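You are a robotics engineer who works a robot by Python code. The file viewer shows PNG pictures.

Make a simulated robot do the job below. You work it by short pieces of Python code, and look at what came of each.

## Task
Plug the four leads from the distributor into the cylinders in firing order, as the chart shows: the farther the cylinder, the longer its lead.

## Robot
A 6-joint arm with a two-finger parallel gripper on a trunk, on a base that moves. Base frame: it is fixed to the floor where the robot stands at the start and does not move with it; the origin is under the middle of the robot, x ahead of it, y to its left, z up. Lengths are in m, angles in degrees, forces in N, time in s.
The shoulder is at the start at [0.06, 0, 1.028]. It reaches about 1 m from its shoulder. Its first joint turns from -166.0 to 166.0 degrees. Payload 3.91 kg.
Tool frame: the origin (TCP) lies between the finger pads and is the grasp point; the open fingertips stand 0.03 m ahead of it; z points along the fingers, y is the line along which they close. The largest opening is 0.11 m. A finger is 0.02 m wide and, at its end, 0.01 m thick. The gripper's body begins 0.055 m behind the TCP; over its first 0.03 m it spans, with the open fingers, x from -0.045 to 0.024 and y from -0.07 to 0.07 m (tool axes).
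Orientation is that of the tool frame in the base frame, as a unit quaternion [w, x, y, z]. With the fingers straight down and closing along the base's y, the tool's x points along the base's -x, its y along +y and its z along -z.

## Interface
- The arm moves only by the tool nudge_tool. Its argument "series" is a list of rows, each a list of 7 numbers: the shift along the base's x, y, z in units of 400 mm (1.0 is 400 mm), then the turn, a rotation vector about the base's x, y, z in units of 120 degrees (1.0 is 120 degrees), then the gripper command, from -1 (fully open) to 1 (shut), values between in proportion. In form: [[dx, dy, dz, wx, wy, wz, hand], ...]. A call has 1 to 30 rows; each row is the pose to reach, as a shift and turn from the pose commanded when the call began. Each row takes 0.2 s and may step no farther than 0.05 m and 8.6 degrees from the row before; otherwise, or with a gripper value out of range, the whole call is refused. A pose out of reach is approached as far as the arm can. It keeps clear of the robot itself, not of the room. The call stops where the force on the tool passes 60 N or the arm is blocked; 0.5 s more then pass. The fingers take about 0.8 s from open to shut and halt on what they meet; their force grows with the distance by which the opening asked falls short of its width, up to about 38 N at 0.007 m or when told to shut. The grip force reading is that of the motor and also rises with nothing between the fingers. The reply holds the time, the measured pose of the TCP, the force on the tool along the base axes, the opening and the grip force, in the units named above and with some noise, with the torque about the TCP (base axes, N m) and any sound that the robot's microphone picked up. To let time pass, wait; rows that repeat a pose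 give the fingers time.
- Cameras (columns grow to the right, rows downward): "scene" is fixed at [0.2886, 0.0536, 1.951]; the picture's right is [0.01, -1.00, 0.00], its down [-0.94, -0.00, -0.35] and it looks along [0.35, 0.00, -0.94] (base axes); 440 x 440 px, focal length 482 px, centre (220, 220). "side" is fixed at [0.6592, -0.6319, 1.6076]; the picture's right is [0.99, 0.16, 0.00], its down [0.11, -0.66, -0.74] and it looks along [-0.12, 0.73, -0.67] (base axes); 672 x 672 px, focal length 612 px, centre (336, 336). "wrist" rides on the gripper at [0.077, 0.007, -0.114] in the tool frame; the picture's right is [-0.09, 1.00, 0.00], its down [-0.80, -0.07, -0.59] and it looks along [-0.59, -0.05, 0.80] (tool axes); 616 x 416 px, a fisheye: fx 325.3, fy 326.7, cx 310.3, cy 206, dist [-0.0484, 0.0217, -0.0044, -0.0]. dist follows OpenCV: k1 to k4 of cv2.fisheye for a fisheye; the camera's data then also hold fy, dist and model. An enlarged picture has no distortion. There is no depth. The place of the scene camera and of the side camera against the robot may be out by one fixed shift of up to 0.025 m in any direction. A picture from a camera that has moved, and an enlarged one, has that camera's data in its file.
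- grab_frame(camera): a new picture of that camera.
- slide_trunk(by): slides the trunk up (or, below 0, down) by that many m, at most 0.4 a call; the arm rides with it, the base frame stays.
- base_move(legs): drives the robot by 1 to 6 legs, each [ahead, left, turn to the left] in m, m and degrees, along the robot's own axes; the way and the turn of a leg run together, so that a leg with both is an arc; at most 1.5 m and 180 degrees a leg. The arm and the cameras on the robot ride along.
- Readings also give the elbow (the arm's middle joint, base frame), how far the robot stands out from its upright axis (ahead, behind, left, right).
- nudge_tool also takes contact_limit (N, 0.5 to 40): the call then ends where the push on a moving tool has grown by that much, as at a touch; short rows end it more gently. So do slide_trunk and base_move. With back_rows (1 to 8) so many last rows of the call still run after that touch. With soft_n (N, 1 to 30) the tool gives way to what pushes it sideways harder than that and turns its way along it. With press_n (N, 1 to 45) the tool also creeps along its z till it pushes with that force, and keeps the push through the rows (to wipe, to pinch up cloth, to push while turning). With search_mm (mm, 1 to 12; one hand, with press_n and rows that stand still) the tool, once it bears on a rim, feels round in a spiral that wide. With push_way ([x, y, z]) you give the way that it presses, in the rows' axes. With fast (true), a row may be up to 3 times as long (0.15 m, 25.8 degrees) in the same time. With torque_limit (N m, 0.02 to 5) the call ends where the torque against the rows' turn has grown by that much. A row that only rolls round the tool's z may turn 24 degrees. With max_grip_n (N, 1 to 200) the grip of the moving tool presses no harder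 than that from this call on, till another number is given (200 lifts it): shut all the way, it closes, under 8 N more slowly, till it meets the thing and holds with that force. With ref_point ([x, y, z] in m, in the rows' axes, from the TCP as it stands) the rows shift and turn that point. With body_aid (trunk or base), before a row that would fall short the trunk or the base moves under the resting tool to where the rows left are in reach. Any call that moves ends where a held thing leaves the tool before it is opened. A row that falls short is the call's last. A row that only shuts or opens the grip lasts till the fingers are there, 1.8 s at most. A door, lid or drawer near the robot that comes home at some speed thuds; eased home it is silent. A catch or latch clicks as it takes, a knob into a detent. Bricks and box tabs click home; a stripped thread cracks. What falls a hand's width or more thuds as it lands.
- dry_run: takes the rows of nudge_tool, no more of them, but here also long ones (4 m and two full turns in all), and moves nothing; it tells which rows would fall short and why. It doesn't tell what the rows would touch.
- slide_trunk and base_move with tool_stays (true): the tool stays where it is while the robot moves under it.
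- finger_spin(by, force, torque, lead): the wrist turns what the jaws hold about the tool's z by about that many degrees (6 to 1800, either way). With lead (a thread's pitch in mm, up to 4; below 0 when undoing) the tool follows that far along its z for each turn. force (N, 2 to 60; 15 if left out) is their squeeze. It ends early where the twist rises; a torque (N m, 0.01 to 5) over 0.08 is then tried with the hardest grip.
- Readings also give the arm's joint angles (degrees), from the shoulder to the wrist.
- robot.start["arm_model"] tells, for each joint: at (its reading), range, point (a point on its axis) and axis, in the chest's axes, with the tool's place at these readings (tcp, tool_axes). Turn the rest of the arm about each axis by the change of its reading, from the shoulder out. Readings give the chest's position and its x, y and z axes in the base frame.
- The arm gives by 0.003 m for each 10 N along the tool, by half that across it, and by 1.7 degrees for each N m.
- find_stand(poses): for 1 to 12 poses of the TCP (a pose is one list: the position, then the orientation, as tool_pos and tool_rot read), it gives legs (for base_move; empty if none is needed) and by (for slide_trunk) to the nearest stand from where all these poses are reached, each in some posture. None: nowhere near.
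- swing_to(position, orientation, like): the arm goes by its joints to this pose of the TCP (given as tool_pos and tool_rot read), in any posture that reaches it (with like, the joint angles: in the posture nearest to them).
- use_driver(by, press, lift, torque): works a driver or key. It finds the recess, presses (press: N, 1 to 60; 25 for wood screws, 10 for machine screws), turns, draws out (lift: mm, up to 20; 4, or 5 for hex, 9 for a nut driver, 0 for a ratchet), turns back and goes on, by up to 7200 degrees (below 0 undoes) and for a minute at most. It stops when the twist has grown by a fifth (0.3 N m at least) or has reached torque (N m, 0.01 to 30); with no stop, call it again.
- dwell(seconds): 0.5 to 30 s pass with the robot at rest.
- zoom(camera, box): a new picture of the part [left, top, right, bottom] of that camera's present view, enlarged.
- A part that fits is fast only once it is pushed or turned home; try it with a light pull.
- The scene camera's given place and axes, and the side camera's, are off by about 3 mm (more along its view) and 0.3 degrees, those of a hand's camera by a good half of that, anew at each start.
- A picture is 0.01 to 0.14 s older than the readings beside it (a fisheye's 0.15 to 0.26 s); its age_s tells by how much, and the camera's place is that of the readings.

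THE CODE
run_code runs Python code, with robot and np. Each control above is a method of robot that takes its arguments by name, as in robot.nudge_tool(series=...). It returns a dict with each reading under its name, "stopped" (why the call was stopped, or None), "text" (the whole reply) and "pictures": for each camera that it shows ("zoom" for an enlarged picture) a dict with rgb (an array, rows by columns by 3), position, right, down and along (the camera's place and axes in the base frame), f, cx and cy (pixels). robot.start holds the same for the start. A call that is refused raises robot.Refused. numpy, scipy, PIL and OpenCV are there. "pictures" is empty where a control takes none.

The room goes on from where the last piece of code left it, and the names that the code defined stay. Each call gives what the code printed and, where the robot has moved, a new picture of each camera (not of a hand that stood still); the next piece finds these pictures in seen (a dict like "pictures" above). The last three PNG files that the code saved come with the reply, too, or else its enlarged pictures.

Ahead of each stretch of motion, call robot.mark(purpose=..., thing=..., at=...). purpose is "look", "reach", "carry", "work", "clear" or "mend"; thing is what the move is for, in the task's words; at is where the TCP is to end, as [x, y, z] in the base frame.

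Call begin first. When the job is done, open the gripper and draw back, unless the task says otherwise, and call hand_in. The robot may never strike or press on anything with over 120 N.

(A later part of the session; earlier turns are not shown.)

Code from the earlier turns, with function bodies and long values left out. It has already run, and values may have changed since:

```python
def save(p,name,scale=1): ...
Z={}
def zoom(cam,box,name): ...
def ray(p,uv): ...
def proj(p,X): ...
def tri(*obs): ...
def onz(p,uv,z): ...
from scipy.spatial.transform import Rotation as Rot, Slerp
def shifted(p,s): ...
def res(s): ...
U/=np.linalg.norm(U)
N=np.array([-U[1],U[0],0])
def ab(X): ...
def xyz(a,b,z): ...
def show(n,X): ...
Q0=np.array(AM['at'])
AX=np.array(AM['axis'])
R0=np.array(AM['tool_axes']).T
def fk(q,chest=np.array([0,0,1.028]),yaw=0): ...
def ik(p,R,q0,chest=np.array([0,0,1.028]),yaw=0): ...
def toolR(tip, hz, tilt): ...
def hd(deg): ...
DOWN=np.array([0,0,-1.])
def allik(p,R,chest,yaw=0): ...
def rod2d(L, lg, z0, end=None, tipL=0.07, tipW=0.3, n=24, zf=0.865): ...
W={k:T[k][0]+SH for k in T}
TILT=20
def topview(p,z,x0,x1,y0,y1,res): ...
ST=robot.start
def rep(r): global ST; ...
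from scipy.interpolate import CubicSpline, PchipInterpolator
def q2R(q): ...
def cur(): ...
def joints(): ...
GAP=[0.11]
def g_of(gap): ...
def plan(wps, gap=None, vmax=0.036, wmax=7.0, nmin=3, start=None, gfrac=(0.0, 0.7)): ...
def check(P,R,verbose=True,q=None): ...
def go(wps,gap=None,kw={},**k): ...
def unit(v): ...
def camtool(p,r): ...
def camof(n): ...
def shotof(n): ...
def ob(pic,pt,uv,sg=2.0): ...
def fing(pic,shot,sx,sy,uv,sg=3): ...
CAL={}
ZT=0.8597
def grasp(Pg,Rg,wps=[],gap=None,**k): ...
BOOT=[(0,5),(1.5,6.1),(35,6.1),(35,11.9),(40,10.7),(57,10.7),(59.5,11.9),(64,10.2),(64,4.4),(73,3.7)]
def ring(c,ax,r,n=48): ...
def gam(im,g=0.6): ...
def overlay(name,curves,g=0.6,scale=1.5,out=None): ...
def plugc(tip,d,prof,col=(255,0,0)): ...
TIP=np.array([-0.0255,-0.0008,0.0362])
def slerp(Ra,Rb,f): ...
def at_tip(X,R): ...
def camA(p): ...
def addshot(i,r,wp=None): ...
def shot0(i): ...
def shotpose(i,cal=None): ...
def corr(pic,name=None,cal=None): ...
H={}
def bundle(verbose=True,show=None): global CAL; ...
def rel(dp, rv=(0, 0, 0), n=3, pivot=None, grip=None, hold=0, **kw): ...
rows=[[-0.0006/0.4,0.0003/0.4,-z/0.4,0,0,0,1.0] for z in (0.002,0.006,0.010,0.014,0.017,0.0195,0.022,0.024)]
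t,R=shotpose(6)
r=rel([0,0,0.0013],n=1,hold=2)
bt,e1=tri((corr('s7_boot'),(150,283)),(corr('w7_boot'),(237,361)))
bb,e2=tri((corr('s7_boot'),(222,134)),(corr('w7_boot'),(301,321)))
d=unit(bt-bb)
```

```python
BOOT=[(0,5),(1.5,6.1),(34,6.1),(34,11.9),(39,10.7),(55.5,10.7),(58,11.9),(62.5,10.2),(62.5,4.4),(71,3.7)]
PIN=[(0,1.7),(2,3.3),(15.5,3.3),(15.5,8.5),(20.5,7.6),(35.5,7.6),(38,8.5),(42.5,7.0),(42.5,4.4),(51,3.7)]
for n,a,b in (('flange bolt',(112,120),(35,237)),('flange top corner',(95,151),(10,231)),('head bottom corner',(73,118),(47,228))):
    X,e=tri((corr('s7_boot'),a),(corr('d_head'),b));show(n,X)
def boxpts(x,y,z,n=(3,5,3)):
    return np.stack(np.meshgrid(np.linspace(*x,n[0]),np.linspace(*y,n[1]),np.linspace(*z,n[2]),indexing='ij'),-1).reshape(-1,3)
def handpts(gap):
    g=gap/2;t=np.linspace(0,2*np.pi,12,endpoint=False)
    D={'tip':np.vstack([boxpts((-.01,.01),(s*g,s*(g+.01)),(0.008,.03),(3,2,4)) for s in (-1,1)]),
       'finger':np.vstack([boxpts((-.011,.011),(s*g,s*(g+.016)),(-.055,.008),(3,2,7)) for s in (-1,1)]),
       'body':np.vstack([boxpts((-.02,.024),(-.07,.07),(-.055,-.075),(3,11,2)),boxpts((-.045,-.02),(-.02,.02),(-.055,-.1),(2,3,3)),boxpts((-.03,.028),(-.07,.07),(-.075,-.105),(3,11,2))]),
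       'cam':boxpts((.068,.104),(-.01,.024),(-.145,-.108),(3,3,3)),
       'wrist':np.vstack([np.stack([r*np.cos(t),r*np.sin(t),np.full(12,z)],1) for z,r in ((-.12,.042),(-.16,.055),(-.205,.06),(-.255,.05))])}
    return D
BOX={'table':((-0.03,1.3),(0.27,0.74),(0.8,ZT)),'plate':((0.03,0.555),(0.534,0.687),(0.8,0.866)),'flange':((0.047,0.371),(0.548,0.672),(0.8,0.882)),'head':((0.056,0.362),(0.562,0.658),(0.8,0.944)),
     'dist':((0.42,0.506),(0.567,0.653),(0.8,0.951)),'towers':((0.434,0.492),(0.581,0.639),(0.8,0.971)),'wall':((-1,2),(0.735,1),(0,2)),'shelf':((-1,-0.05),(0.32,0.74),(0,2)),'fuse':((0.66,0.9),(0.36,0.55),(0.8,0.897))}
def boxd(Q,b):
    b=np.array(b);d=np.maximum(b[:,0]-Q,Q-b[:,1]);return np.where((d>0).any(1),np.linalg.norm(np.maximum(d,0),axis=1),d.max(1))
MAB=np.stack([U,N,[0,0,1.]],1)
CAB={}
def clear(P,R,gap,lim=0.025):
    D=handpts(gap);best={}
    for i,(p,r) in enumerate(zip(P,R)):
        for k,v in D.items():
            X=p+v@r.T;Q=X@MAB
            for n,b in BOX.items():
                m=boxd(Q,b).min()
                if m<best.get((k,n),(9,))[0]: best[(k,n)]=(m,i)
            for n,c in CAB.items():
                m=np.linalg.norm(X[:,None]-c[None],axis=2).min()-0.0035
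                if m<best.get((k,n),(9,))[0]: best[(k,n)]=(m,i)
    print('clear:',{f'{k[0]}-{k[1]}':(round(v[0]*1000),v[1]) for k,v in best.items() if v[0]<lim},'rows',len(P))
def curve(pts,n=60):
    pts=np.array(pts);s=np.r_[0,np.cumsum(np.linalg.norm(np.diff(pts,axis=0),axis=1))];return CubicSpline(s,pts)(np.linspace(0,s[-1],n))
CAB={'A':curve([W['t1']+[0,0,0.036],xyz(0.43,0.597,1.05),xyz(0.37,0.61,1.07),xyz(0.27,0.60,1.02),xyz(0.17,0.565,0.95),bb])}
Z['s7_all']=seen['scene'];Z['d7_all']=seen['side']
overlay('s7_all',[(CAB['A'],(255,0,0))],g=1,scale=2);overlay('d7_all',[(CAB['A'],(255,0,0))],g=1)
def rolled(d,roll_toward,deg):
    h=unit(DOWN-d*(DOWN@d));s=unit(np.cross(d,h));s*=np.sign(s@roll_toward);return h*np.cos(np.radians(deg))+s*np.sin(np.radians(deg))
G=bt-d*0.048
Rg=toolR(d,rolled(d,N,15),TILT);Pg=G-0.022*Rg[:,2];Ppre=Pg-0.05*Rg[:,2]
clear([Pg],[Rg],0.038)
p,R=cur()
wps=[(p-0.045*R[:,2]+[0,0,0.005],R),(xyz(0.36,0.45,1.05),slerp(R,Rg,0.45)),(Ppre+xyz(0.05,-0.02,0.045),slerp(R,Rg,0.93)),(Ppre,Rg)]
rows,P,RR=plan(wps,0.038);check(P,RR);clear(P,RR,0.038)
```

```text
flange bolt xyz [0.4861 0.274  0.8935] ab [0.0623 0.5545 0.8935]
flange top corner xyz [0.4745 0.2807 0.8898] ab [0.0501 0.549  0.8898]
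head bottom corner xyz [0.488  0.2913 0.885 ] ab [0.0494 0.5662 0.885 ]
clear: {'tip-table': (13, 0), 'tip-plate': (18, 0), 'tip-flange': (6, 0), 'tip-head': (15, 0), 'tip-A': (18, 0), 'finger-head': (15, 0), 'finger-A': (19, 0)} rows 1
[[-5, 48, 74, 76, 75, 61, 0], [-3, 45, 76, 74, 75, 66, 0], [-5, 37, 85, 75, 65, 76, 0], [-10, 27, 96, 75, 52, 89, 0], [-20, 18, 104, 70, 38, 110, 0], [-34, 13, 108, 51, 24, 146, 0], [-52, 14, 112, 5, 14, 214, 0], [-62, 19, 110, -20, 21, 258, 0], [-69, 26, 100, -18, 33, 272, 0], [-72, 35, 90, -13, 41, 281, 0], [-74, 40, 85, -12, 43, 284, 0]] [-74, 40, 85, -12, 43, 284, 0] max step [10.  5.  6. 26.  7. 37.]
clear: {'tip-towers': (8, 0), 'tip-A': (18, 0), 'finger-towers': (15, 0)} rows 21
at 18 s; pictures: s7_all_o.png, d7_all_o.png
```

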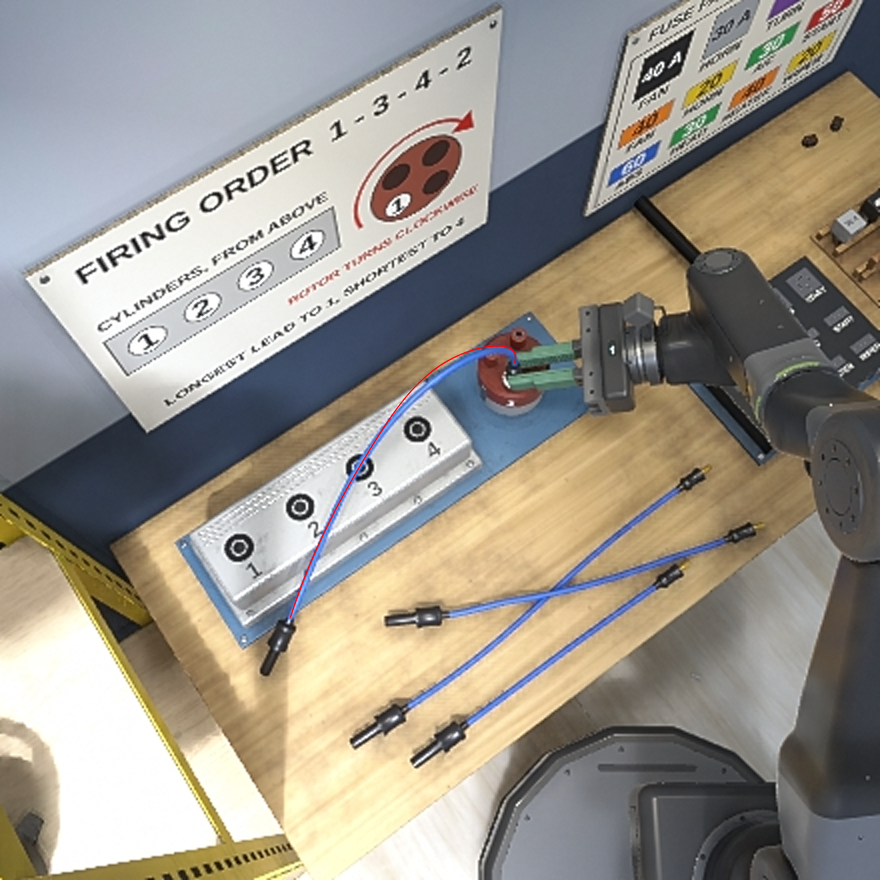

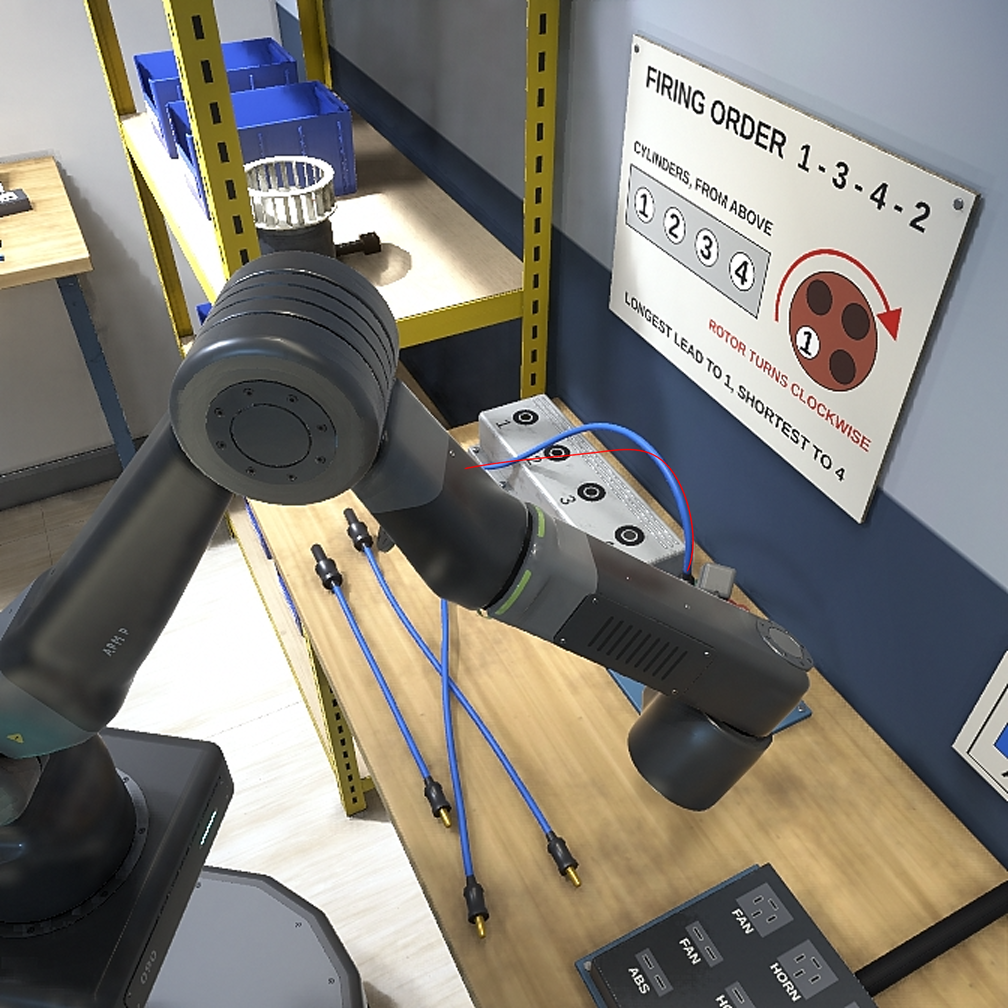

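```python
BOX['flange']=((0.047,0.371),(0.548,0.672),(0.8,0.891))
CAB={'A':curve([W['t1']+[0,0,0.036],xyz(0.43,0.595,1.05),xyz(0.37,0.60,1.085),xyz(0.27,0.585,1.055),xyz(0.17,0.56,0.96),bb])}
def chest(): return np.array([0.1433,-0.2794,1.028])
def jplan(wps,gap=None,vmax=0.038,wmax=7.3,gfrac=(0,0.7),start=None,ramp=3.0):
    # wps: (pos,R,joint guess or None); the path runs smoothly through them in joint space
    p0,R0_=start if start is not None else cur();ch=chest()
    qs=[ik(p0,R0_,joints(),ch)[0]]
    for w in wps:
        q,e=ik(w[0],w[1],np.array(w[2],float) if len(w)>2 and w[2] is not None else qs[-1],ch);assert e<1e-4,e;qs.append(q)
    qs=np.array(qs)
    def cost(Q):
        F=[fk(q,ch) for q in Q];P=np.array([f[0] for f in F]);R=Rot.from_matrix([f[1] for f in F])
        return np.maximum.reduce([np.linalg.norm(np.diff(P,axis=0),axis=1)/vmax,np.degrees((R[1:]*R[:-1].inv()).magnitude())/wmax,np.abs(np.diff(Q,axis=0)).max(1)/12]),P,R
    s=np.r_[0,np.cumsum([cost(np.linspace(qs[i],qs[i+1],12))[0].sum() for i in range(len(qs)-1)])]
    f=PchipInterpolator(s,qs) if len(s)>2 else (lambda t: qs[0]+np.outer(t/s[-1],qs[1]-qs[0]))
    ss=np.linspace(0,s[-1],150);c=np.r_[0,np.cumsum(cost(f(ss))[0])]
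    n=int(np.ceil(c[-1]+ramp-1))
    v=np.minimum(1,np.minimum(np.arange(1,n+1),np.arange(n,0,-1))/ramp);t=np.interp(np.cumsum(v)/v.sum()*c[-1],c,ss)
    Q=f(t);_,P,R=cost(Q);g0=GAP[0];g1=g0 if gap is None else gap;Ri=Rot.from_matrix(R0_).inv();rows=[]
    for i in range(n):
        fr=np.clip(((i+1)/n-gfrac[0])/(gfrac[1]-gfrac[0]),0,1)
        rows.append([float(x) for x in [*((P[i]-p0)/0.4),*(np.degrees((R[i]*Ri).as_rotvec())/120),g_of(g0+(g1-g0)*fr)]])
    print('joint waypoints',np.round(qs).astype(int).tolist(),'rows',n,'min|J5|',round(np.abs(Q[:,4]).min()))
    return rows,P,R.as_matrix()
def run(rows,P=None,RR=None,**kw):
    r=rep(robot.nudge_tool(series=rows,**kw));GAP[0]=0.055*(1-rows[-1][6])
    if P is not None: print('err mm',np.round((np.array(r['tool_pos'])-P[-1])*1000,1),'deg',np.round(np.degrees(Rot.from_matrix(q2R(r['tool_rot'])@RR[-1].T).as_rotvec()),2))
    for l in r['text'].split('\n'):
        if l.startswith(('heard','stopped','mean')) or ':' not in l: print(l)
    return r
G=bt-d*0.048
Rg=toolR(d,rolled(d,N,18),TILT);Pg=G-0.0235*Rg[:,2];Ppre=Pg-0.05*Rg[:,2]
clear([Pg],[Rg],0.038)
p,R=cur();GAP[0]=0.032
wps=[(p-0.05*R[:,2]+[0,0,0.005],R),(Ppre-0.045*Rg[:,2]+xyz(0.03,-0.02,0),Rg,[-74,36,88,-12,43,-76]),(Ppre,Rg)]
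rows,P,RR=jplan(wps,0.038);clear(P,RR,0.038);print(np.round(P@MAB,3)[::2])
print(robot.dry_run(series=rows)['text']);GAP[0]=0
```

```text
clear: {'tip-table': (13, 0), 'tip-plate': (21, 0), 'tip-flange': (2, 0), 'tip-head': (16, 0), 'tip-A': (18, 0), 'finger-flange': (23, 0), 'finger-head': (17, 0), 'finger-A': (19, 0)} rows 1
joint waypoints [[-7, 49, 73, 77, 74, 61], [-2, 47, 73, 74, 79, 62], [-73, 30, 94, -12, 41, -78], [-74, 39, 88, -13, 39, -76]] rows 41 min|J5| 39
clear: {'tip-towers': (8, 0), 'tip-A': (17, 0), 'finger-towers': (14, 0)} rows 41
[[0.472 0.57  0.998]
 [0.499 0.54  1.016]
 [0.481 0.523 1.014]
 [0.458 0.513 1.008]
 [0.435 0.504 1.003]
 [0.413 0.497 0.997]
 [0.393 0.49  0.992]
 [0.373 0.484 0.988]
 [0.354 0.479 0.985]
 [0.336 0.475 0.982]
 [0.318 0.471 0.981]
 [0.299 0.467 0.98 ]
 [0.281 0.465 0.979]
 [0.261 0.463 0.98 ]
 [0.241 0.461 0.981]
 [0.219 0.459 0.983]
 [0.196 0.457 0.985]
 [0.17  0.456 0.989]
 [0.14  0.456 0.994]
 [0.099 0.475 0.985]
 [0.081 0.494 0.958]]
Traceback (most recent call last):
  File "code32", line 38, in <module>
    print(robot.dry_run(series=rows)['text']);GAP[0]=0
          ~~~~~~~~~~~~~^^^^^^^^^^^^^
Refused: the rows must be a list of 1 to 30 entries
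at 18 s; pictures: none, as the robot has not moved
```

```python
FL=np.diag([-1.,-1,1]);TB=30
def bootR(tip,hz,tilt=TB): return toolR(tip,hz,tilt)@FL
Rg=bootR(d,rolled(d,N,20));Pg=G-0.0235*Rg[:,2];Ppre=Pg-0.05*Rg[:,2]
clear([Pg],[Rg],0.036)
for k in ('c1','c2','c3','c4'):
    for h in (15,25,33):
        Rr=bootR(DOWN,hd(h));pp=W[k]+[0,0,0.0143]-0.0235*Rr[:,2]
        print(k,h,np.round(ik(pp,Rr,np.array([-60,48,95,-120,45,150.]),chest())[0]),end=' ');clear([pp],[Rr],0.022,lim=0.04) if k=='c1' else print()
p,R=cur();GAP[0]=0.032
wps=[(p-0.05*R[:,2]+[0,0,0.005],R),(Ppre-0.04*Rg[:,2]+xyz(0.03,-0.015,0),Rg,[-74,36,88,-12,43,104]),(Ppre,Rg)]
rows,P,RR=jplan(wps,0.036);clear(P,RR,0.036);print(np.round(P@MAB,3)[::2])
print(robot.dry_run(series=rows)['text']);GAP[0]=0
```

```text
clear: {'tip-table': (13, 0), 'tip-plate': (21, 0), 'tip-flange': (3, 0), 'tip-head': (17, 0), 'tip-A': (17, 0), 'finger-flange': (22, 0), 'finger-head': (17, 0), 'finger-A': (17, 0)} rows 1
c1 15 [-73.  50.  91. -94.  47. 134.] clear: {'tip-head': (2, 0), 'finger-head': (13, 0), 'body-shelf': (32, 0), 'wrist-shelf': (9, 0)} rows 1
c1 25 [ -69.   47.   96. -109.   39.  140.] clear: {'tip-head': (2, 0), 'finger-head': (13, 0)} rows 1
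c1 33 [ -64.   46.   98. -125.   33.  146.] clear: {'tip-head': (2, 0), 'finger-head': (13, 0), 'body-A': (36, 0)} rows 1
c2 15 [ -64.   46.   99. -106.   43.  141.] 
c2 25 [ -59.   44.  103. -124.   36.  149.] 
c2 33 [ -54.   43.  103. -142.   30.  157.] 
c3 15 [ -53.   43.  105. -120.   39.  148.] 
c3 25 [ -47.   42.  106. -141.   32.  157.] 
c3 33 [ -42.   41.  105. -162.   27.  168.] 
c4 15 [ -42.   42.  107. -136.   34.  155.] 
c4 25 [ -35.   40.  107. -160.   28.  168.] 
c4 33 [ -31.   39.  104. -184.   23.  183.] 
joint waypoints [[-7, 49, 73, 77, 74, 61], [-2, 47, 73, 74, 79, 62], [-66, 31, 90, 6, 42, 81], [-68, 38, 86, 5, 39, 83]] rows 19 min|J5| 39
clear: {'tip-towers': (8, 0), 'tip-A': (16, 0), 'finger-towers': (14, 0), 'finger-A': (23, 4), 'body-A': (16, 6)} rows 19
[[0.472 0.57  0.998]
 [0.493 0.541 1.018]
 [0.443 0.528 1.007]
 [0.39  0.516 0.994]
 [0.342 0.505 0.985]
 [0.294 0.495 0.98 ]
 [0.243 0.488 0.982]
 [0.181 0.48  0.988]
 [0.114 0.484 0.984]
 [0.093 0.499 0.958]]
every row is in reach
at 18 s; pictures: scene, wrist, side
```

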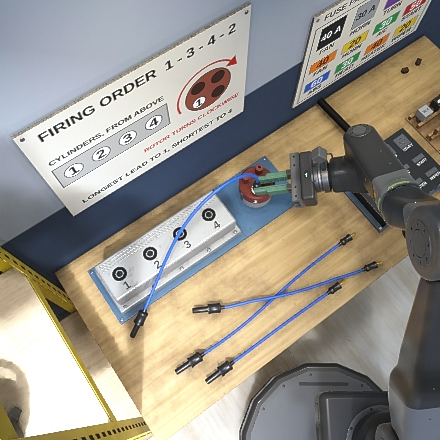

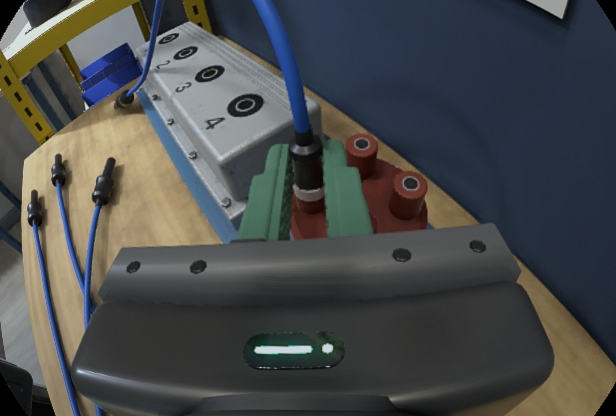

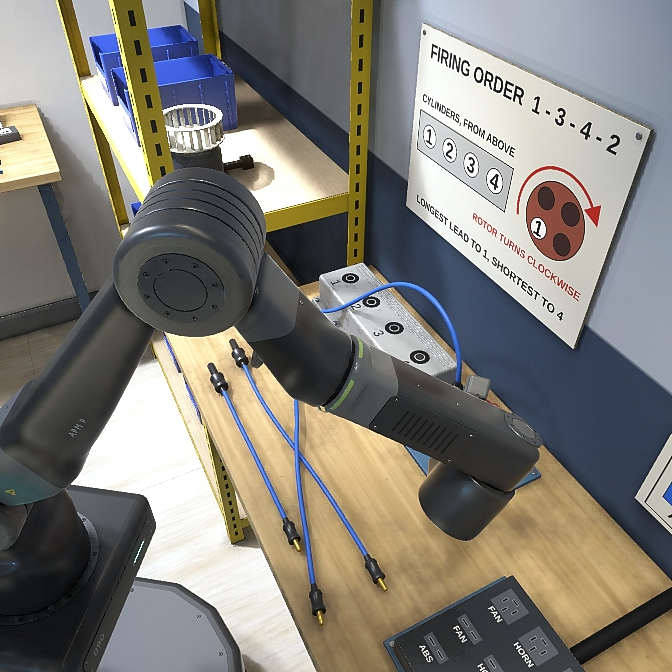

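```python
def release(gap,back=0.045,up=0.004,thing=''):
    p,R=cur();d_=-back*R[:,2]+[0,0,up]
    robot.mark(purpose='clear',thing=thing,at=(p+d_).tolist())
    g=g_of(gap);rows=[[0,0,0,0,0,0,g]]+[[*map(float,d_*f/0.4),0,0,0,g] for f in (0.2,0.6,1.0)]
    return run(rows)
r=release(0.03,thing='the longest lead, seated in tower 1')
p,R=cur()
wps=[(xyz(0.37,0.475,1.0),slerp(R,Rg,0.42),[-25,30,95,40,55,65]),(Ppre-0.04*Rg[:,2]+xyz(0.03,-0.015,0),Rg,[-66,31,90,6,42,81]),(Ppre,Rg)]
rows,P,RR=jplan(wps,0.036);clear(P,RR,0.036,lim=0.04)
```

```text
{'stopped': None, 'time': 19.9, 'tool_pos': [0.7372, -0.0786, 1.0112], 'tool_rot': [-0.409, 0.576, 0.578, 0.408], 'contact_force': [-0.9, -0.3, -0.1], 'ft_torque': [-0.01, 0.04, 0.0], 'finger_gap': 0.0301, 'gripper_force': 0.1, 'joint angles': [-2.6, 46.7, 0.0, 73.4, 74.3, 78.2, 61.8]}
joint waypoints [[-3, 47, 73, 74, 78, 62], [-19, 32, 90, 56, 63, 45], [-66, 31, 90, 6, 42, 81], [-68, 38, 86, 5, 39, 83]] rows 17 min|J5| 39
clear: {'tip-head': (28, 16), 'tip-towers': (23, 0), 'tip-A': (19, 1), 'finger-head': (32, 16), 'finger-towers': (32, 0), 'finger-A': (39, 2)} rows 17
at 20 s; pictures: scene, wrist, side
```

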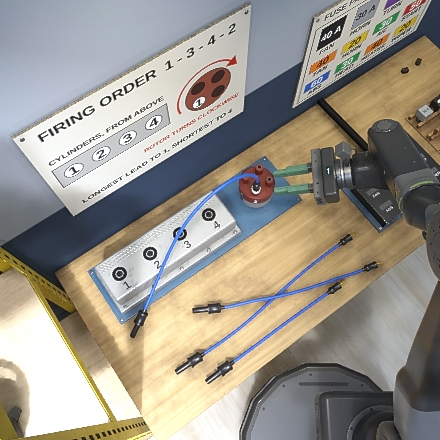

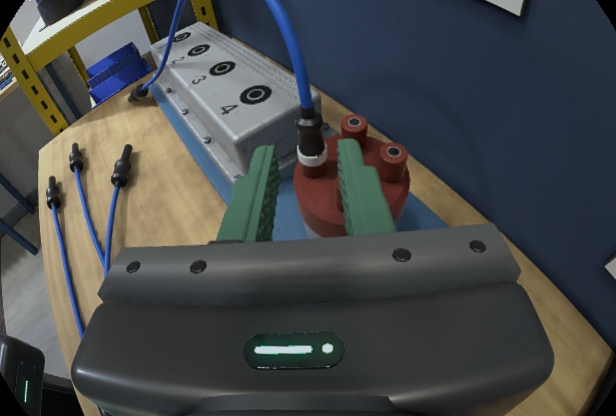

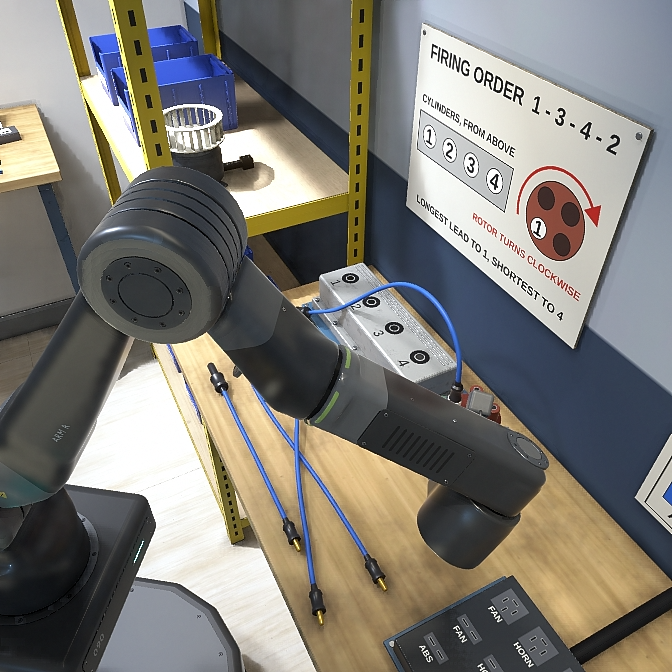

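```python
robot.mark(purpose='reach',thing='the longest lead, boot end',at=Pg.tolist())
r=run(rows,P,RR)
addshot(8,ST)
zoom('wrist',[225,40,385,200],'w8_boot')
zoom('side',[250,255,362,367],'d8_boot')
overlay('w8_boot',plugc(bt,d,BOOT),g=0.8);overlay('d8_boot',plugc(bt,d,BOOT),g=0.8);
```

```text
{'stopped': None, 'time': 24.7, 'tool_pos': [0.4591, 0.2131, 0.9597], 'tool_rot': [0.006, 0.163, 0.974, 0.158], 'contact_force': [-0.1, 0.4, 0.1], 'ft_torque': [0.01, -0.03, 0.02], 'finger_gap': 0.036, 'gripper_force': 0.1, 'joint angles': [-67.9, 37.2, 0.0, 86.3, 5.4, 38.5, 83.1]}
err mm [-0.4 -3.5  2. ] deg [ 0.06 -0.22 -0.14]
w8_boot (616, 616, 3) {'position': array([0.3798, 0.2101, 1.0739]), 'right': array([0.3956, 0.8654, 0.3078]), 'down': array([ 0.7   , -0.501 ,  0.5088]), 'along': array([ 0.5945,  0.0142, -0.804 ]), 'f': 1092.6, 'cx': 329.3, 'cy': 635.8, 'age_s': 0.169}
d8_boot (672, 672, 3) {'position': array([ 0.6592, -0.6319,  1.6076]), 'right': array([0.9874, 0.158 , 0.    ]), 'down': array([ 0.1055, -0.6594, -0.7444]), 'along': array([-0.1176,  0.735 , -0.6678]), 'f': 3672.3, 'cx': 516.0, 'cy': 486.0, 'age_s': 0.102}
at 25 s; pictures: scene, wrist, side, d8_boot.png, w8_boot_o.png, d8_boot_o.png
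```

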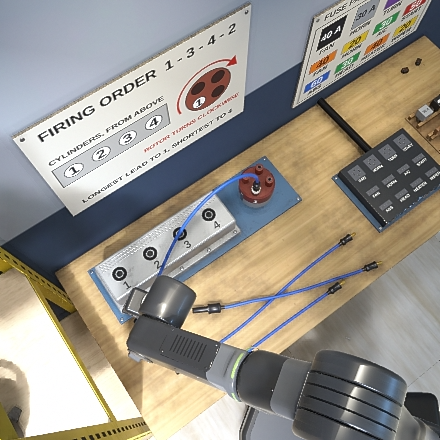

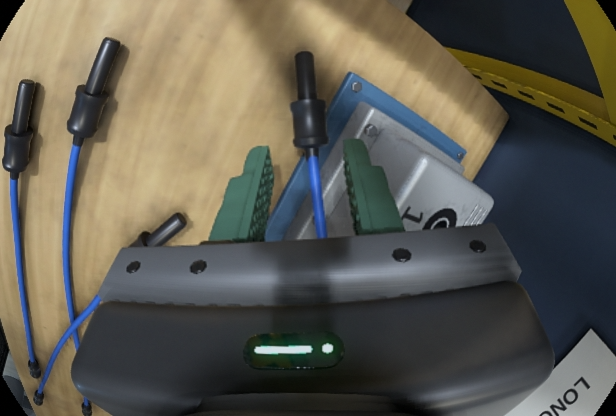

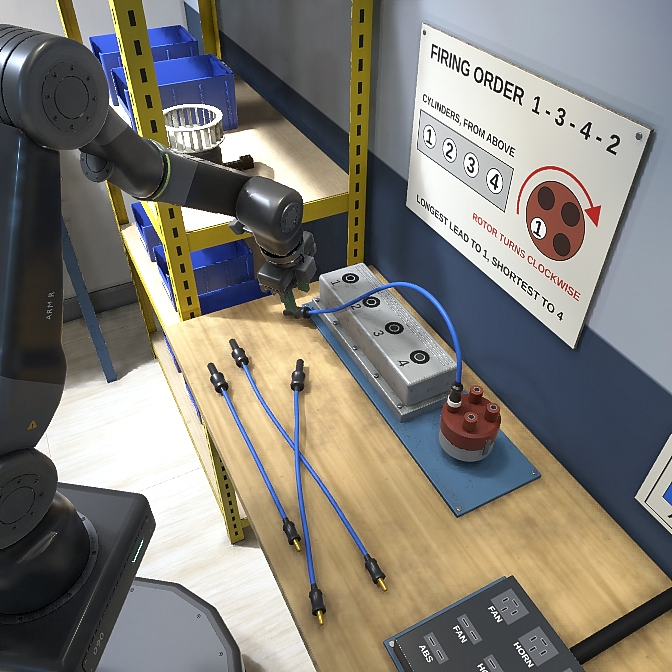

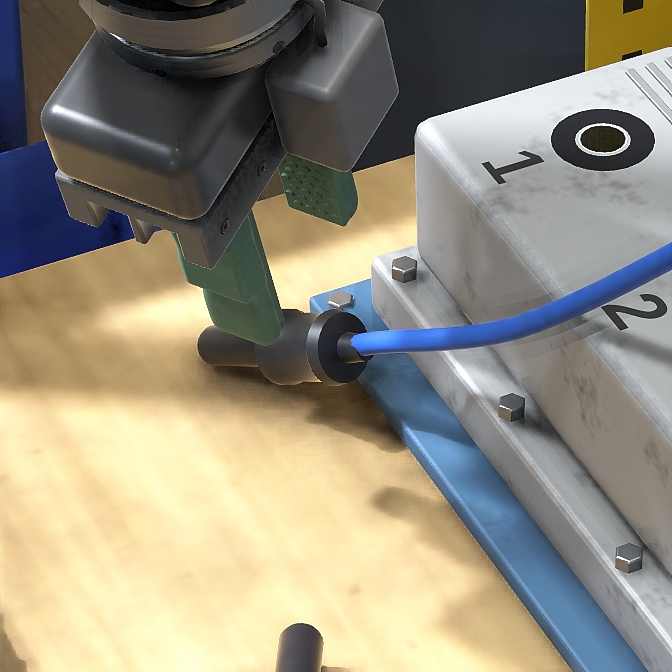

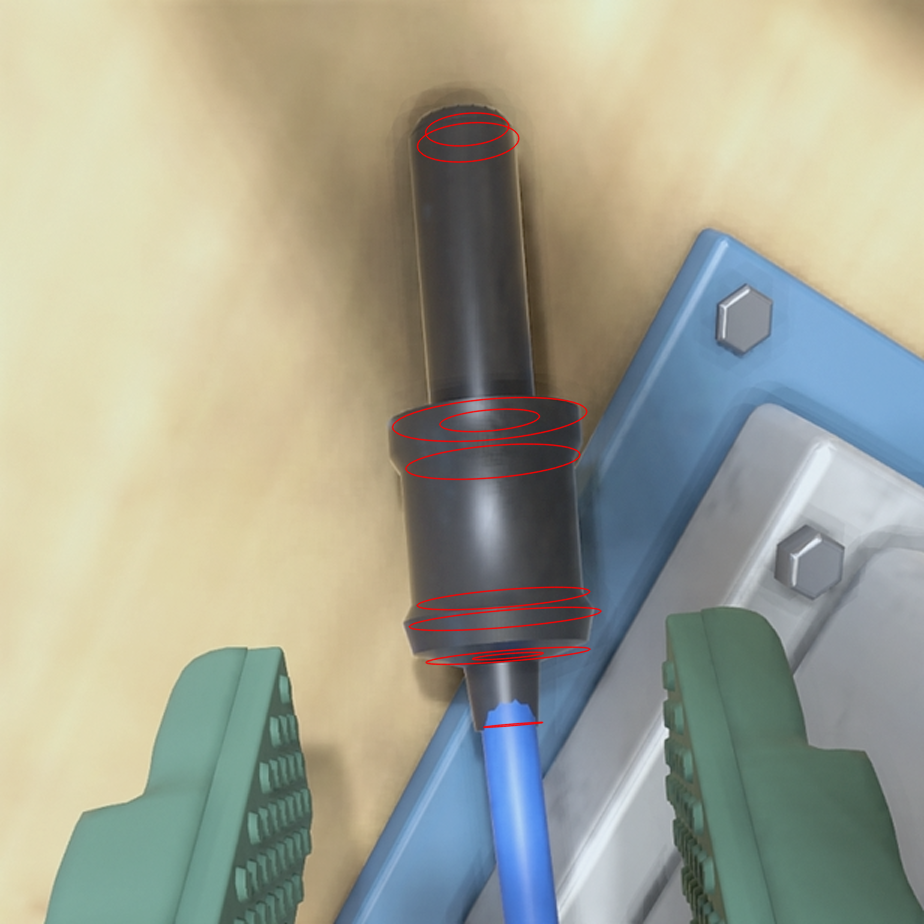

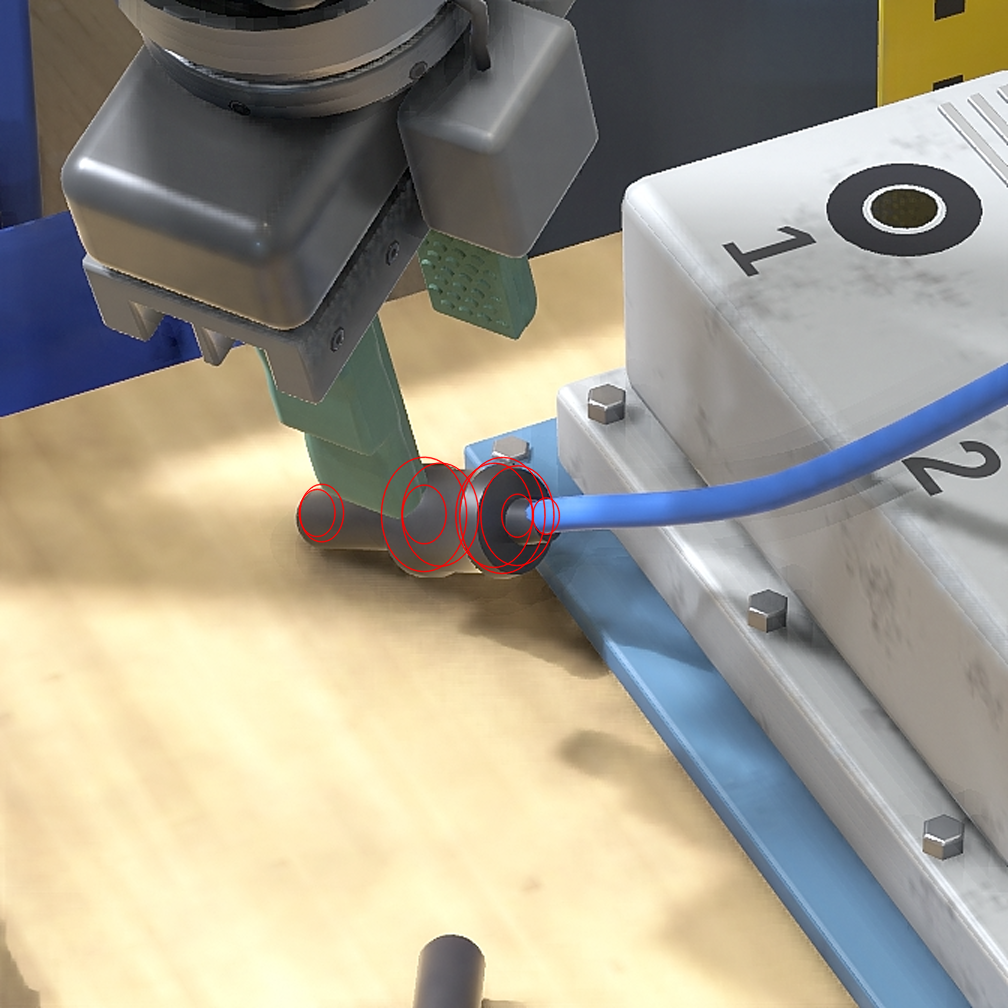

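```python
ob('s7_boot','A_bt',(150,283),3);ob('w8_boot','A_bt',(309,80),2.5);ob('d8_boot','A_bt',(210,346),3)
ob('s7_boot','A_bb',(222,135),2);ob('w8_boot','A_bb',(340,484),2.5);ob('d8_boot','A_bb',(360,345),4)
ob('s7_boot','fb1',(112,119),1.5);ob('w8_boot','fb1',(546,374),2);ob('d8_boot','fb1',(404,262),1.5)
ob('s7_boot','pb1',(93,188),1.5);ob('w8_boot','pb1',(499,213),2);ob('d8_boot','pb1',(341,298),1.5)
ob('d8_boot','c1',(603,139.5),1.5)
fing('d8_boot',8,-1,1,(345,225),2);fing('d8_boot',8,-1,-1,(283,338),4)
fing('w8_boot',8,1,-1,(188,432),3);fing('w8_boot',8,1,1,(445,409),3)
bundle(show=('c1','c2','c3','c4','t1','t2','t3','t4','A_bt','A_bb','fb1'))
EST={}
def cur():
    if EST.get('time')==ST['time']: return shotpose(EST['shot'])
    return np.array(ST['tool_pos'],float),q2R(ST['tool_rot'])
def useshot(i): EST['time']=ST['time'];EST['shot']=i
useshot(8);print(cur()[0],Ppre)
bt,bb=W['A_bt'],W['A_bb'];d=unit(bt-bb);G=bt-d*0.0485
Rg=bootR(d,rolled(d,N,20));Pg=G-0.0235*Rg[:,2]
clear([Pg],[Rg],0.036);print(np.linalg.norm(bt-bb),Pg)
r=grasp(Pg,Rg)
addshot(9,ST);useshot(9)
zoom('wrist',[225,20,385,200],'w9_boot')
zoom('side',[250,255,362,367],'d9_boot')
```

```text
sh [ 4.2 13.7  5.8]
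scene [ 1.1  0.1  3.9 -0.7  0.9  0.5]
side [-0.  -2.1  0.3 -0.2  0.9  2.8]
wrist [ 1.1  0.1 -3.   0.3  0.1  1.5]
('n', 0) [-0.  0. -0. -0.  0. -0.]
('n', 1) [ 0.   0.  -0.1  0.  -0.   0. ]
('n', 2) [ 0.8  0.1  0.4  0.  -0.2 -0. ]
('n', 3) [-0.4 -0.  -0.  -0.   0.  -0. ]
('n', 4) [-0.6 -0.2 -0.1 -0.   0.1  0.5]
('n', 8) [ 0.2  0.1 -0.1  0.2 -0.  -0.1]
A_bb [0.4806 0.2287 0.8996]
A_bt [0.4253 0.2601 0.8647]
c1 [0.5476 0.2822 0.9441]
c2 [0.5933 0.2188 0.9441]
c3 [0.6388 0.1556 0.9441]
c4 [0.6844 0.0924 0.9441]
fb1 [0.486  0.2742 0.8947]
t1 [ 0.7373 -0.0132  0.9715]
t2 [ 0.7595 -0.044   0.9715]
t3 [0.7682 0.009  0.9715]
t4 [ 0.7903 -0.0217  0.9715]
big s4_dist ('held', 4, 'backA') [-0.5753 -1.531 ]
big s4_dist ('tool', 4, array([0.0097, 0.008 , 0.03  ])) [0.7776 4.1165]
big s7_boot A_bb [ 0.4388 -1.762 ]
big d8_boot ('tool', 8, array([-0.0097, -0.0185,  0.03  ])) [ 0.4973 -4.0622]
[0.4586 0.2139 0.9599] [0.4595 0.2166 0.9577]
clear: {'tip-table': (14, 0), 'tip-plate': (21, 0), 'tip-flange': (4, 0), 'tip-head': (18, 0), 'tip-A': (17, 0), 'finger-flange': (22, 0), 'finger-head': (18, 0), 'finger-A': (17, 0)} rows 1
0.07255680322056753 [0.4598 0.2325 0.9104]
{'stopped': None, 'time': 26.8, 'tool_pos': [0.461, 0.2349, 0.9076], 'tool_rot': [0.026, 0.169, 0.974, 0.149], 'contact_force': [0.1, -0.1, 0.8], 'ft_torque': [0.0, 0.07, -0.01], 'finger_gap': 0.0215, 'gripper_force': 37.9, 'joint angles': [-69.7, 43.9, 0.0, 85.5, 0.3, 33.2, 89.2]}
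err mm [ 1.2  2.4 -2.8]
w9_boot (616, 616, 3) {'position': array([0.3774, 0.233 , 1.0204]), 'right': array([0.4051, 0.8647, 0.2972]), 'down': array([ 0.6702, -0.5019,  0.5467]), 'along': array([ 0.6219, -0.0222, -0.7827]), 'f': 941.8, 'cx': 326.9, 'cy': 633.1, 'age_s': 0.193}
d9_boot (672, 672, 3) {'position': array([ 0.6592, -0.6319,  1.6076]), 'right': array([0.9874, 0.158 , 0.    ]), 'down': array([ 0.1055, -0.6594, -0.7444]), 'along': array([-0.1176,  0.735 , -0.6678]), 'f': 3672.3, 'cx': 516.0, 'cy': 486.0, 'age_s': 0.126}
at 27 s; pictures: scene, wrist, side, w9_boot.png, d9_boot.png
```

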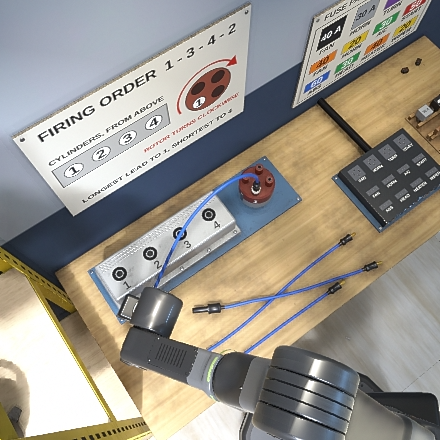

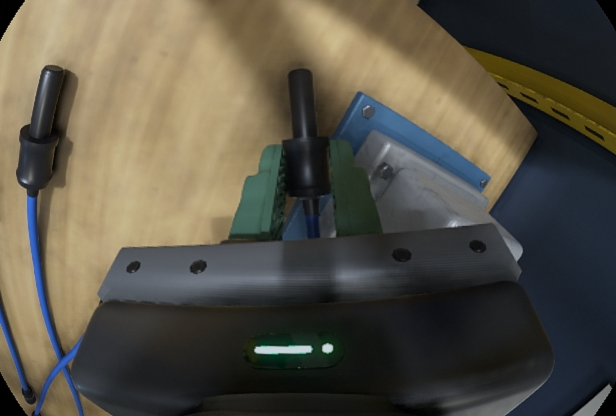

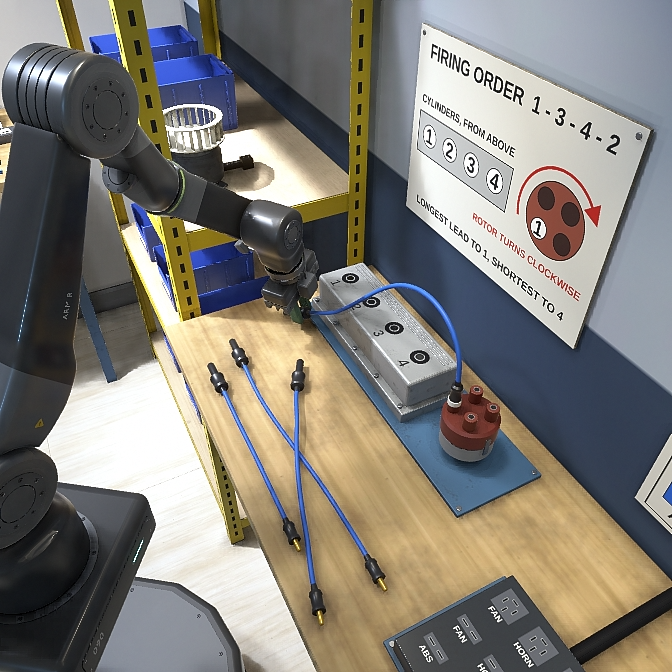

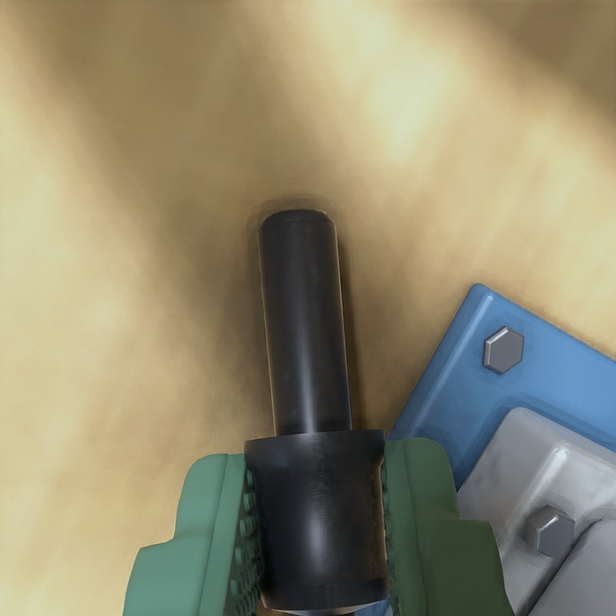

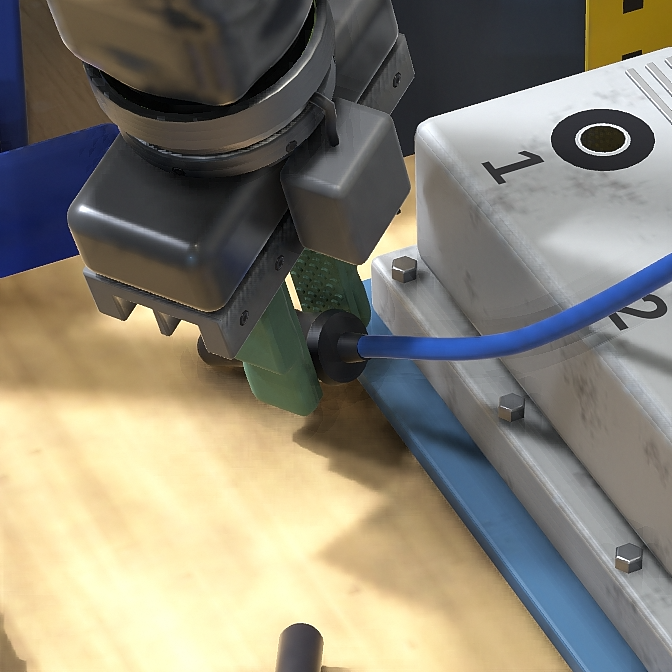

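```python
H['tipAb']=cur()[1].T@(bt-cur()[0]);H['backAb']=cur()[1].T@(bb-cur()[0]);print(H['tipAb'],H['backAb'])
ob('w9_boot','fb1',(552,531),2);ob('w9_boot','pb1',(504,350),2)
ob('w9_boot',('held',9,'tipAb'),(297,217),2);ob('d9_boot',('held',9,'tipAb'),(209,347),4)
ob('d9_boot',('held',9,'backAb'),(362,346),3)
zoom('wrist',[255,130,365,240],'w9_back')
p,R=cur()
BOOT=[(0,5),(1.5,6.1),(35,6.1),(35,11.9),(40,10.7),(57,10.7),(59.5,11.9),(63.5,10.2),(63.5,4.4),(72.5,3.7)]
overlay('w9_boot',plugc(bt,d,BOOT),g=0.7);overlay('w9_back',plugc(bt,d,BOOT),g=0.6);
```

```text
[ 0.0416 -0.0008  0.0458] [-0.0211 -0.0007  0.0092]
w9_back (616, 616, 3) {'position': array([0.3774, 0.233 , 1.0204]), 'right': array([0.4051, 0.8647, 0.2972]), 'down': array([ 0.6702, -0.5019,  0.5467]), 'along': array([ 0.6219, -0.0222, -0.7827]), 'f': 1763.2, 'cx': 309.4, 'cy': 426.4, 'age_s': 0.193}
at 27 s; pictures: w9_back.png, w9_boot_o.png, w9_back_o.png
```

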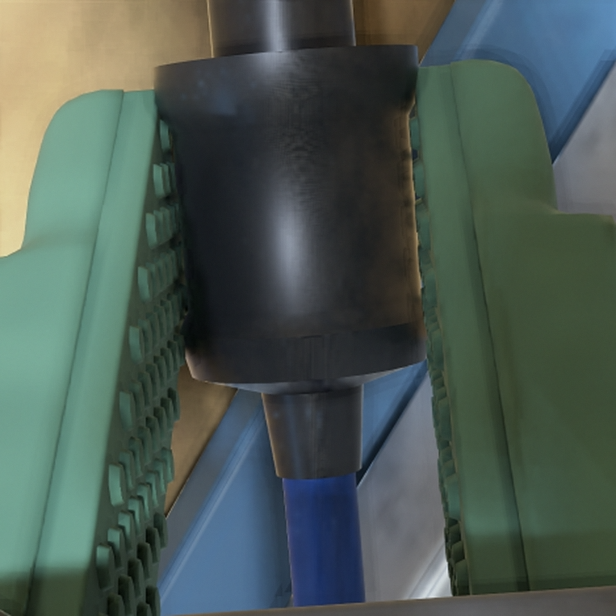

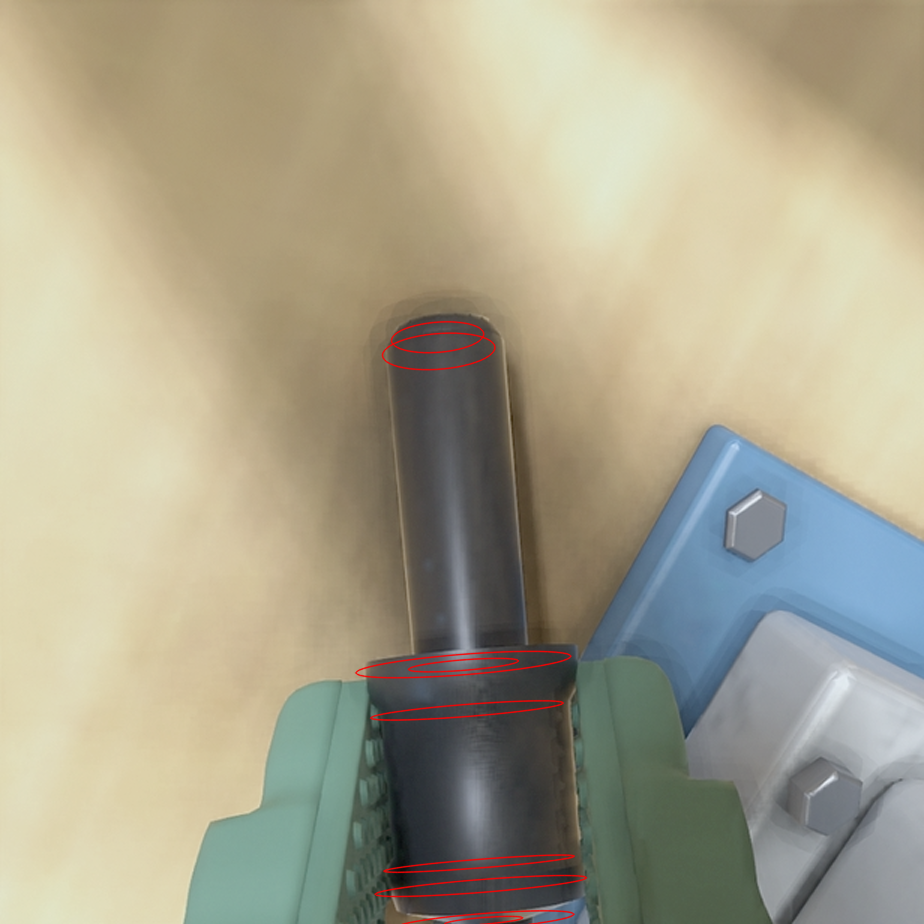

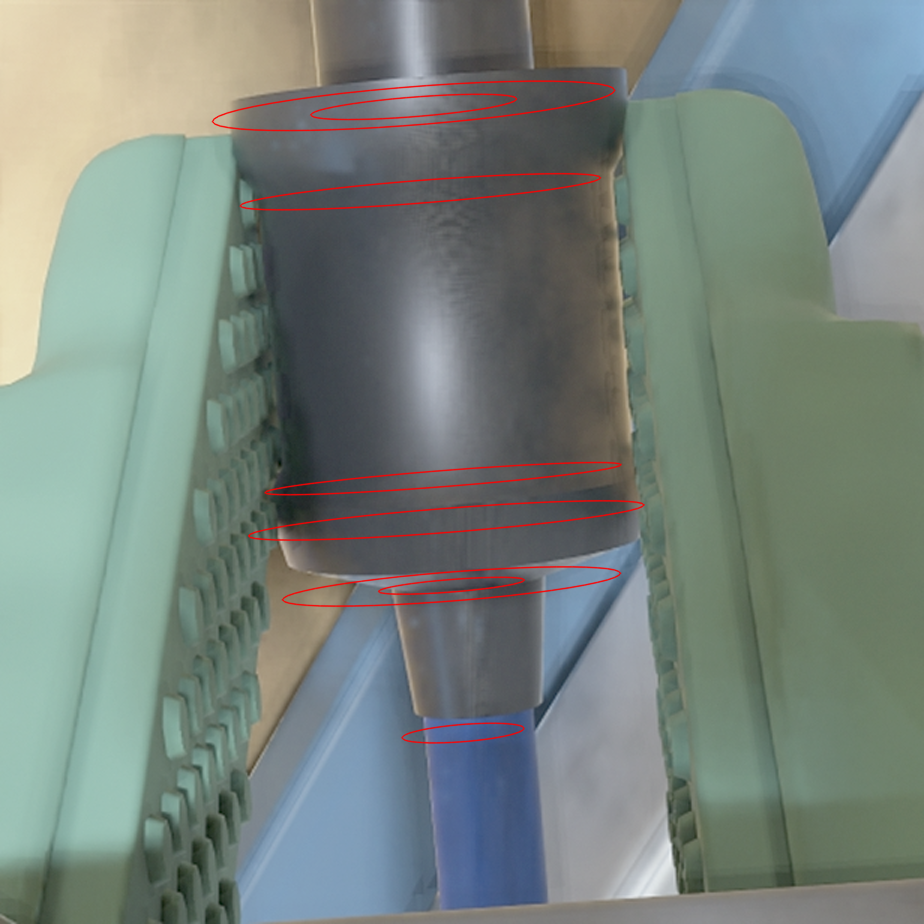

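```python
ob('w9_back',('held',9,'backAb'),(318,471),3)
bundle(verbose=False);print(H['tipAb'],H['backAb'],CAL[('n',9)])
def held(tipn,backn):
    global TIP,AXT
    TIP=H[tipn].copy();TIP[1]=0;AXT=H[tipn]-H[backn];AXT[1]=0;AXT=unit(AXT)
    return np.degrees(np.arcsin(AXT[2]))
tl=held('tipAb','backAb');print(tl)
Ri=bootR(DOWN,hd(27),tl)
p,R=cur();tip0=p+R@TIP;GAP[0]=0
wps=[at_tip(tip0+xyz(0.008,-0.003,0.04),slerp(R,Ri,0.15)),at_tip(xyz(0.075,0.54,0.965),slerp(R,Ri,0.7)),at_tip(W['c1']+xyz(-0.002,-0.012,0.02),slerp(R,Ri,0.97)),at_tip(W['c1']+[0,0,0.01],Ri)]
CAB={}
rows,P,RR=plan(wps,wmax=6);check(P,RR);clear(P,RR,0.022,lim=0.05)
print(np.array([ab(a+b@TIP) for a,b in zip(P,RR)]))
```

```text
[0.0425 0.0001 0.0474] [-0.0213  0.0001  0.0122] [ 0.0004 -0.0004  0.0004  0.0001 -0.0001 -0.0001]
28.89426968287305
[[-70, 43, 86, -3, 33, 91, 0], [-72, 41, 88, -8, 34, 94, 0], [-73, 38, 89, -17, 34, 98, 0], [-74, 37, 91, -25, 34, 102, 0], [-75, 36, 92, -33, 35, 105, 0], [-76, 35, 93, -41, 35, 108, 0], [-76, 35, 94, -49, 35, 111, 0], [-76, 35, 95, -57, 35, 114, 0], [-75, 35, 97, -67, 35, 118, 0], [-74, 36, 98, -77, 35, 123, 0], [-73, 37, 98, -87, 36, 127, 0], [-71, 39, 98, -97, 36, 130, 0], [-69, 41, 97, -103, 37, 132, 0], [-68, 43, 97, -107, 37, 134, 0]] [-68, 43, 97, -107, 37, 134, 0] max step [ 2.  2.  2. 10.  1.  5.]
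clear: {'tip-table': (24, 0), 'tip-plate': (28, 0), 'tip-flange': (11, 0), 'tip-head': (24, 0), 'finger-table': (43, 0), 'finger-plate': (49, 0), 'finger-flange': (30, 0), 'finger-head': (24, 0), 'body-head': (44, 0), 'body-shelf': (46, 9), 'cam-shelf': (44, 4), 'wrist-shelf': (49, 11)} rows 14
[[0.0387 0.4965 0.8723]
 [0.0418 0.4948 0.8888]
 [0.046  0.495  0.9066]
 [0.0502 0.498  0.9202]
 [0.0546 0.5029 0.9332]
 [0.0593 0.5094 0.9449]
 [0.064  0.5173 0.9545]
 [0.0687 0.5263 0.9614]
 [0.0734 0.5363 0.9648]
 [0.0779 0.5478 0.9649]
 [0.0823 0.564  0.9648]
 [0.0867 0.5842 0.9644]
 [0.0897 0.5995 0.9631]
 [0.0913 0.6094 0.9539]]
at 27 s; pictures: none, as the robot has not moved
```

```python
def armpts(q):
    p,R,J=fk(q,chest());_,R5,_=fk(np.r_[q[:5],Q0[6]],chest());side=R5@R0.T@AX[5]   # joint-5 axis
    wc=J[4];f=unit(wc-J[3]);S=[]
    for t in np.linspace(0,0.16,5): S.append((wc-f*t+side*0.065*(1-t/0.3),0.052))
    for t in np.linspace(0,1,5): S.append((J[2]+(J[3]-J[2])*t,0.07))
    return S
def armclear(P,RR):
    Q=check(P,RR,verbose=False)[:,:6];best={}
    for q in Q:
        for c,r_ in armpts(q):
            for n,b in BOX.items(): best[n]=min(best.get(n,9),boxd((c@MAB)[None],b)[0]-r_)
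            for n,cc in CAB.items(): best[n]=min(best.get(n,9),np.linalg.norm(cc-c,axis=1).min()-r_)
    print('arm:',{k:round(v*1000) for k,v in best.items() if v<0.08})
Z['s9_all']=seen['scene']
overlay('s9_all',[(ring(c,c-np.array([0.29,0.05,1.95]),r_),(255,0,0)) for c,r_ in armpts(joints())],g=1,scale=2)
armclear(P,RR)
```

```text
arm: {'shelf': 50}
at 27 s; pictures: s9_all_o.png
```

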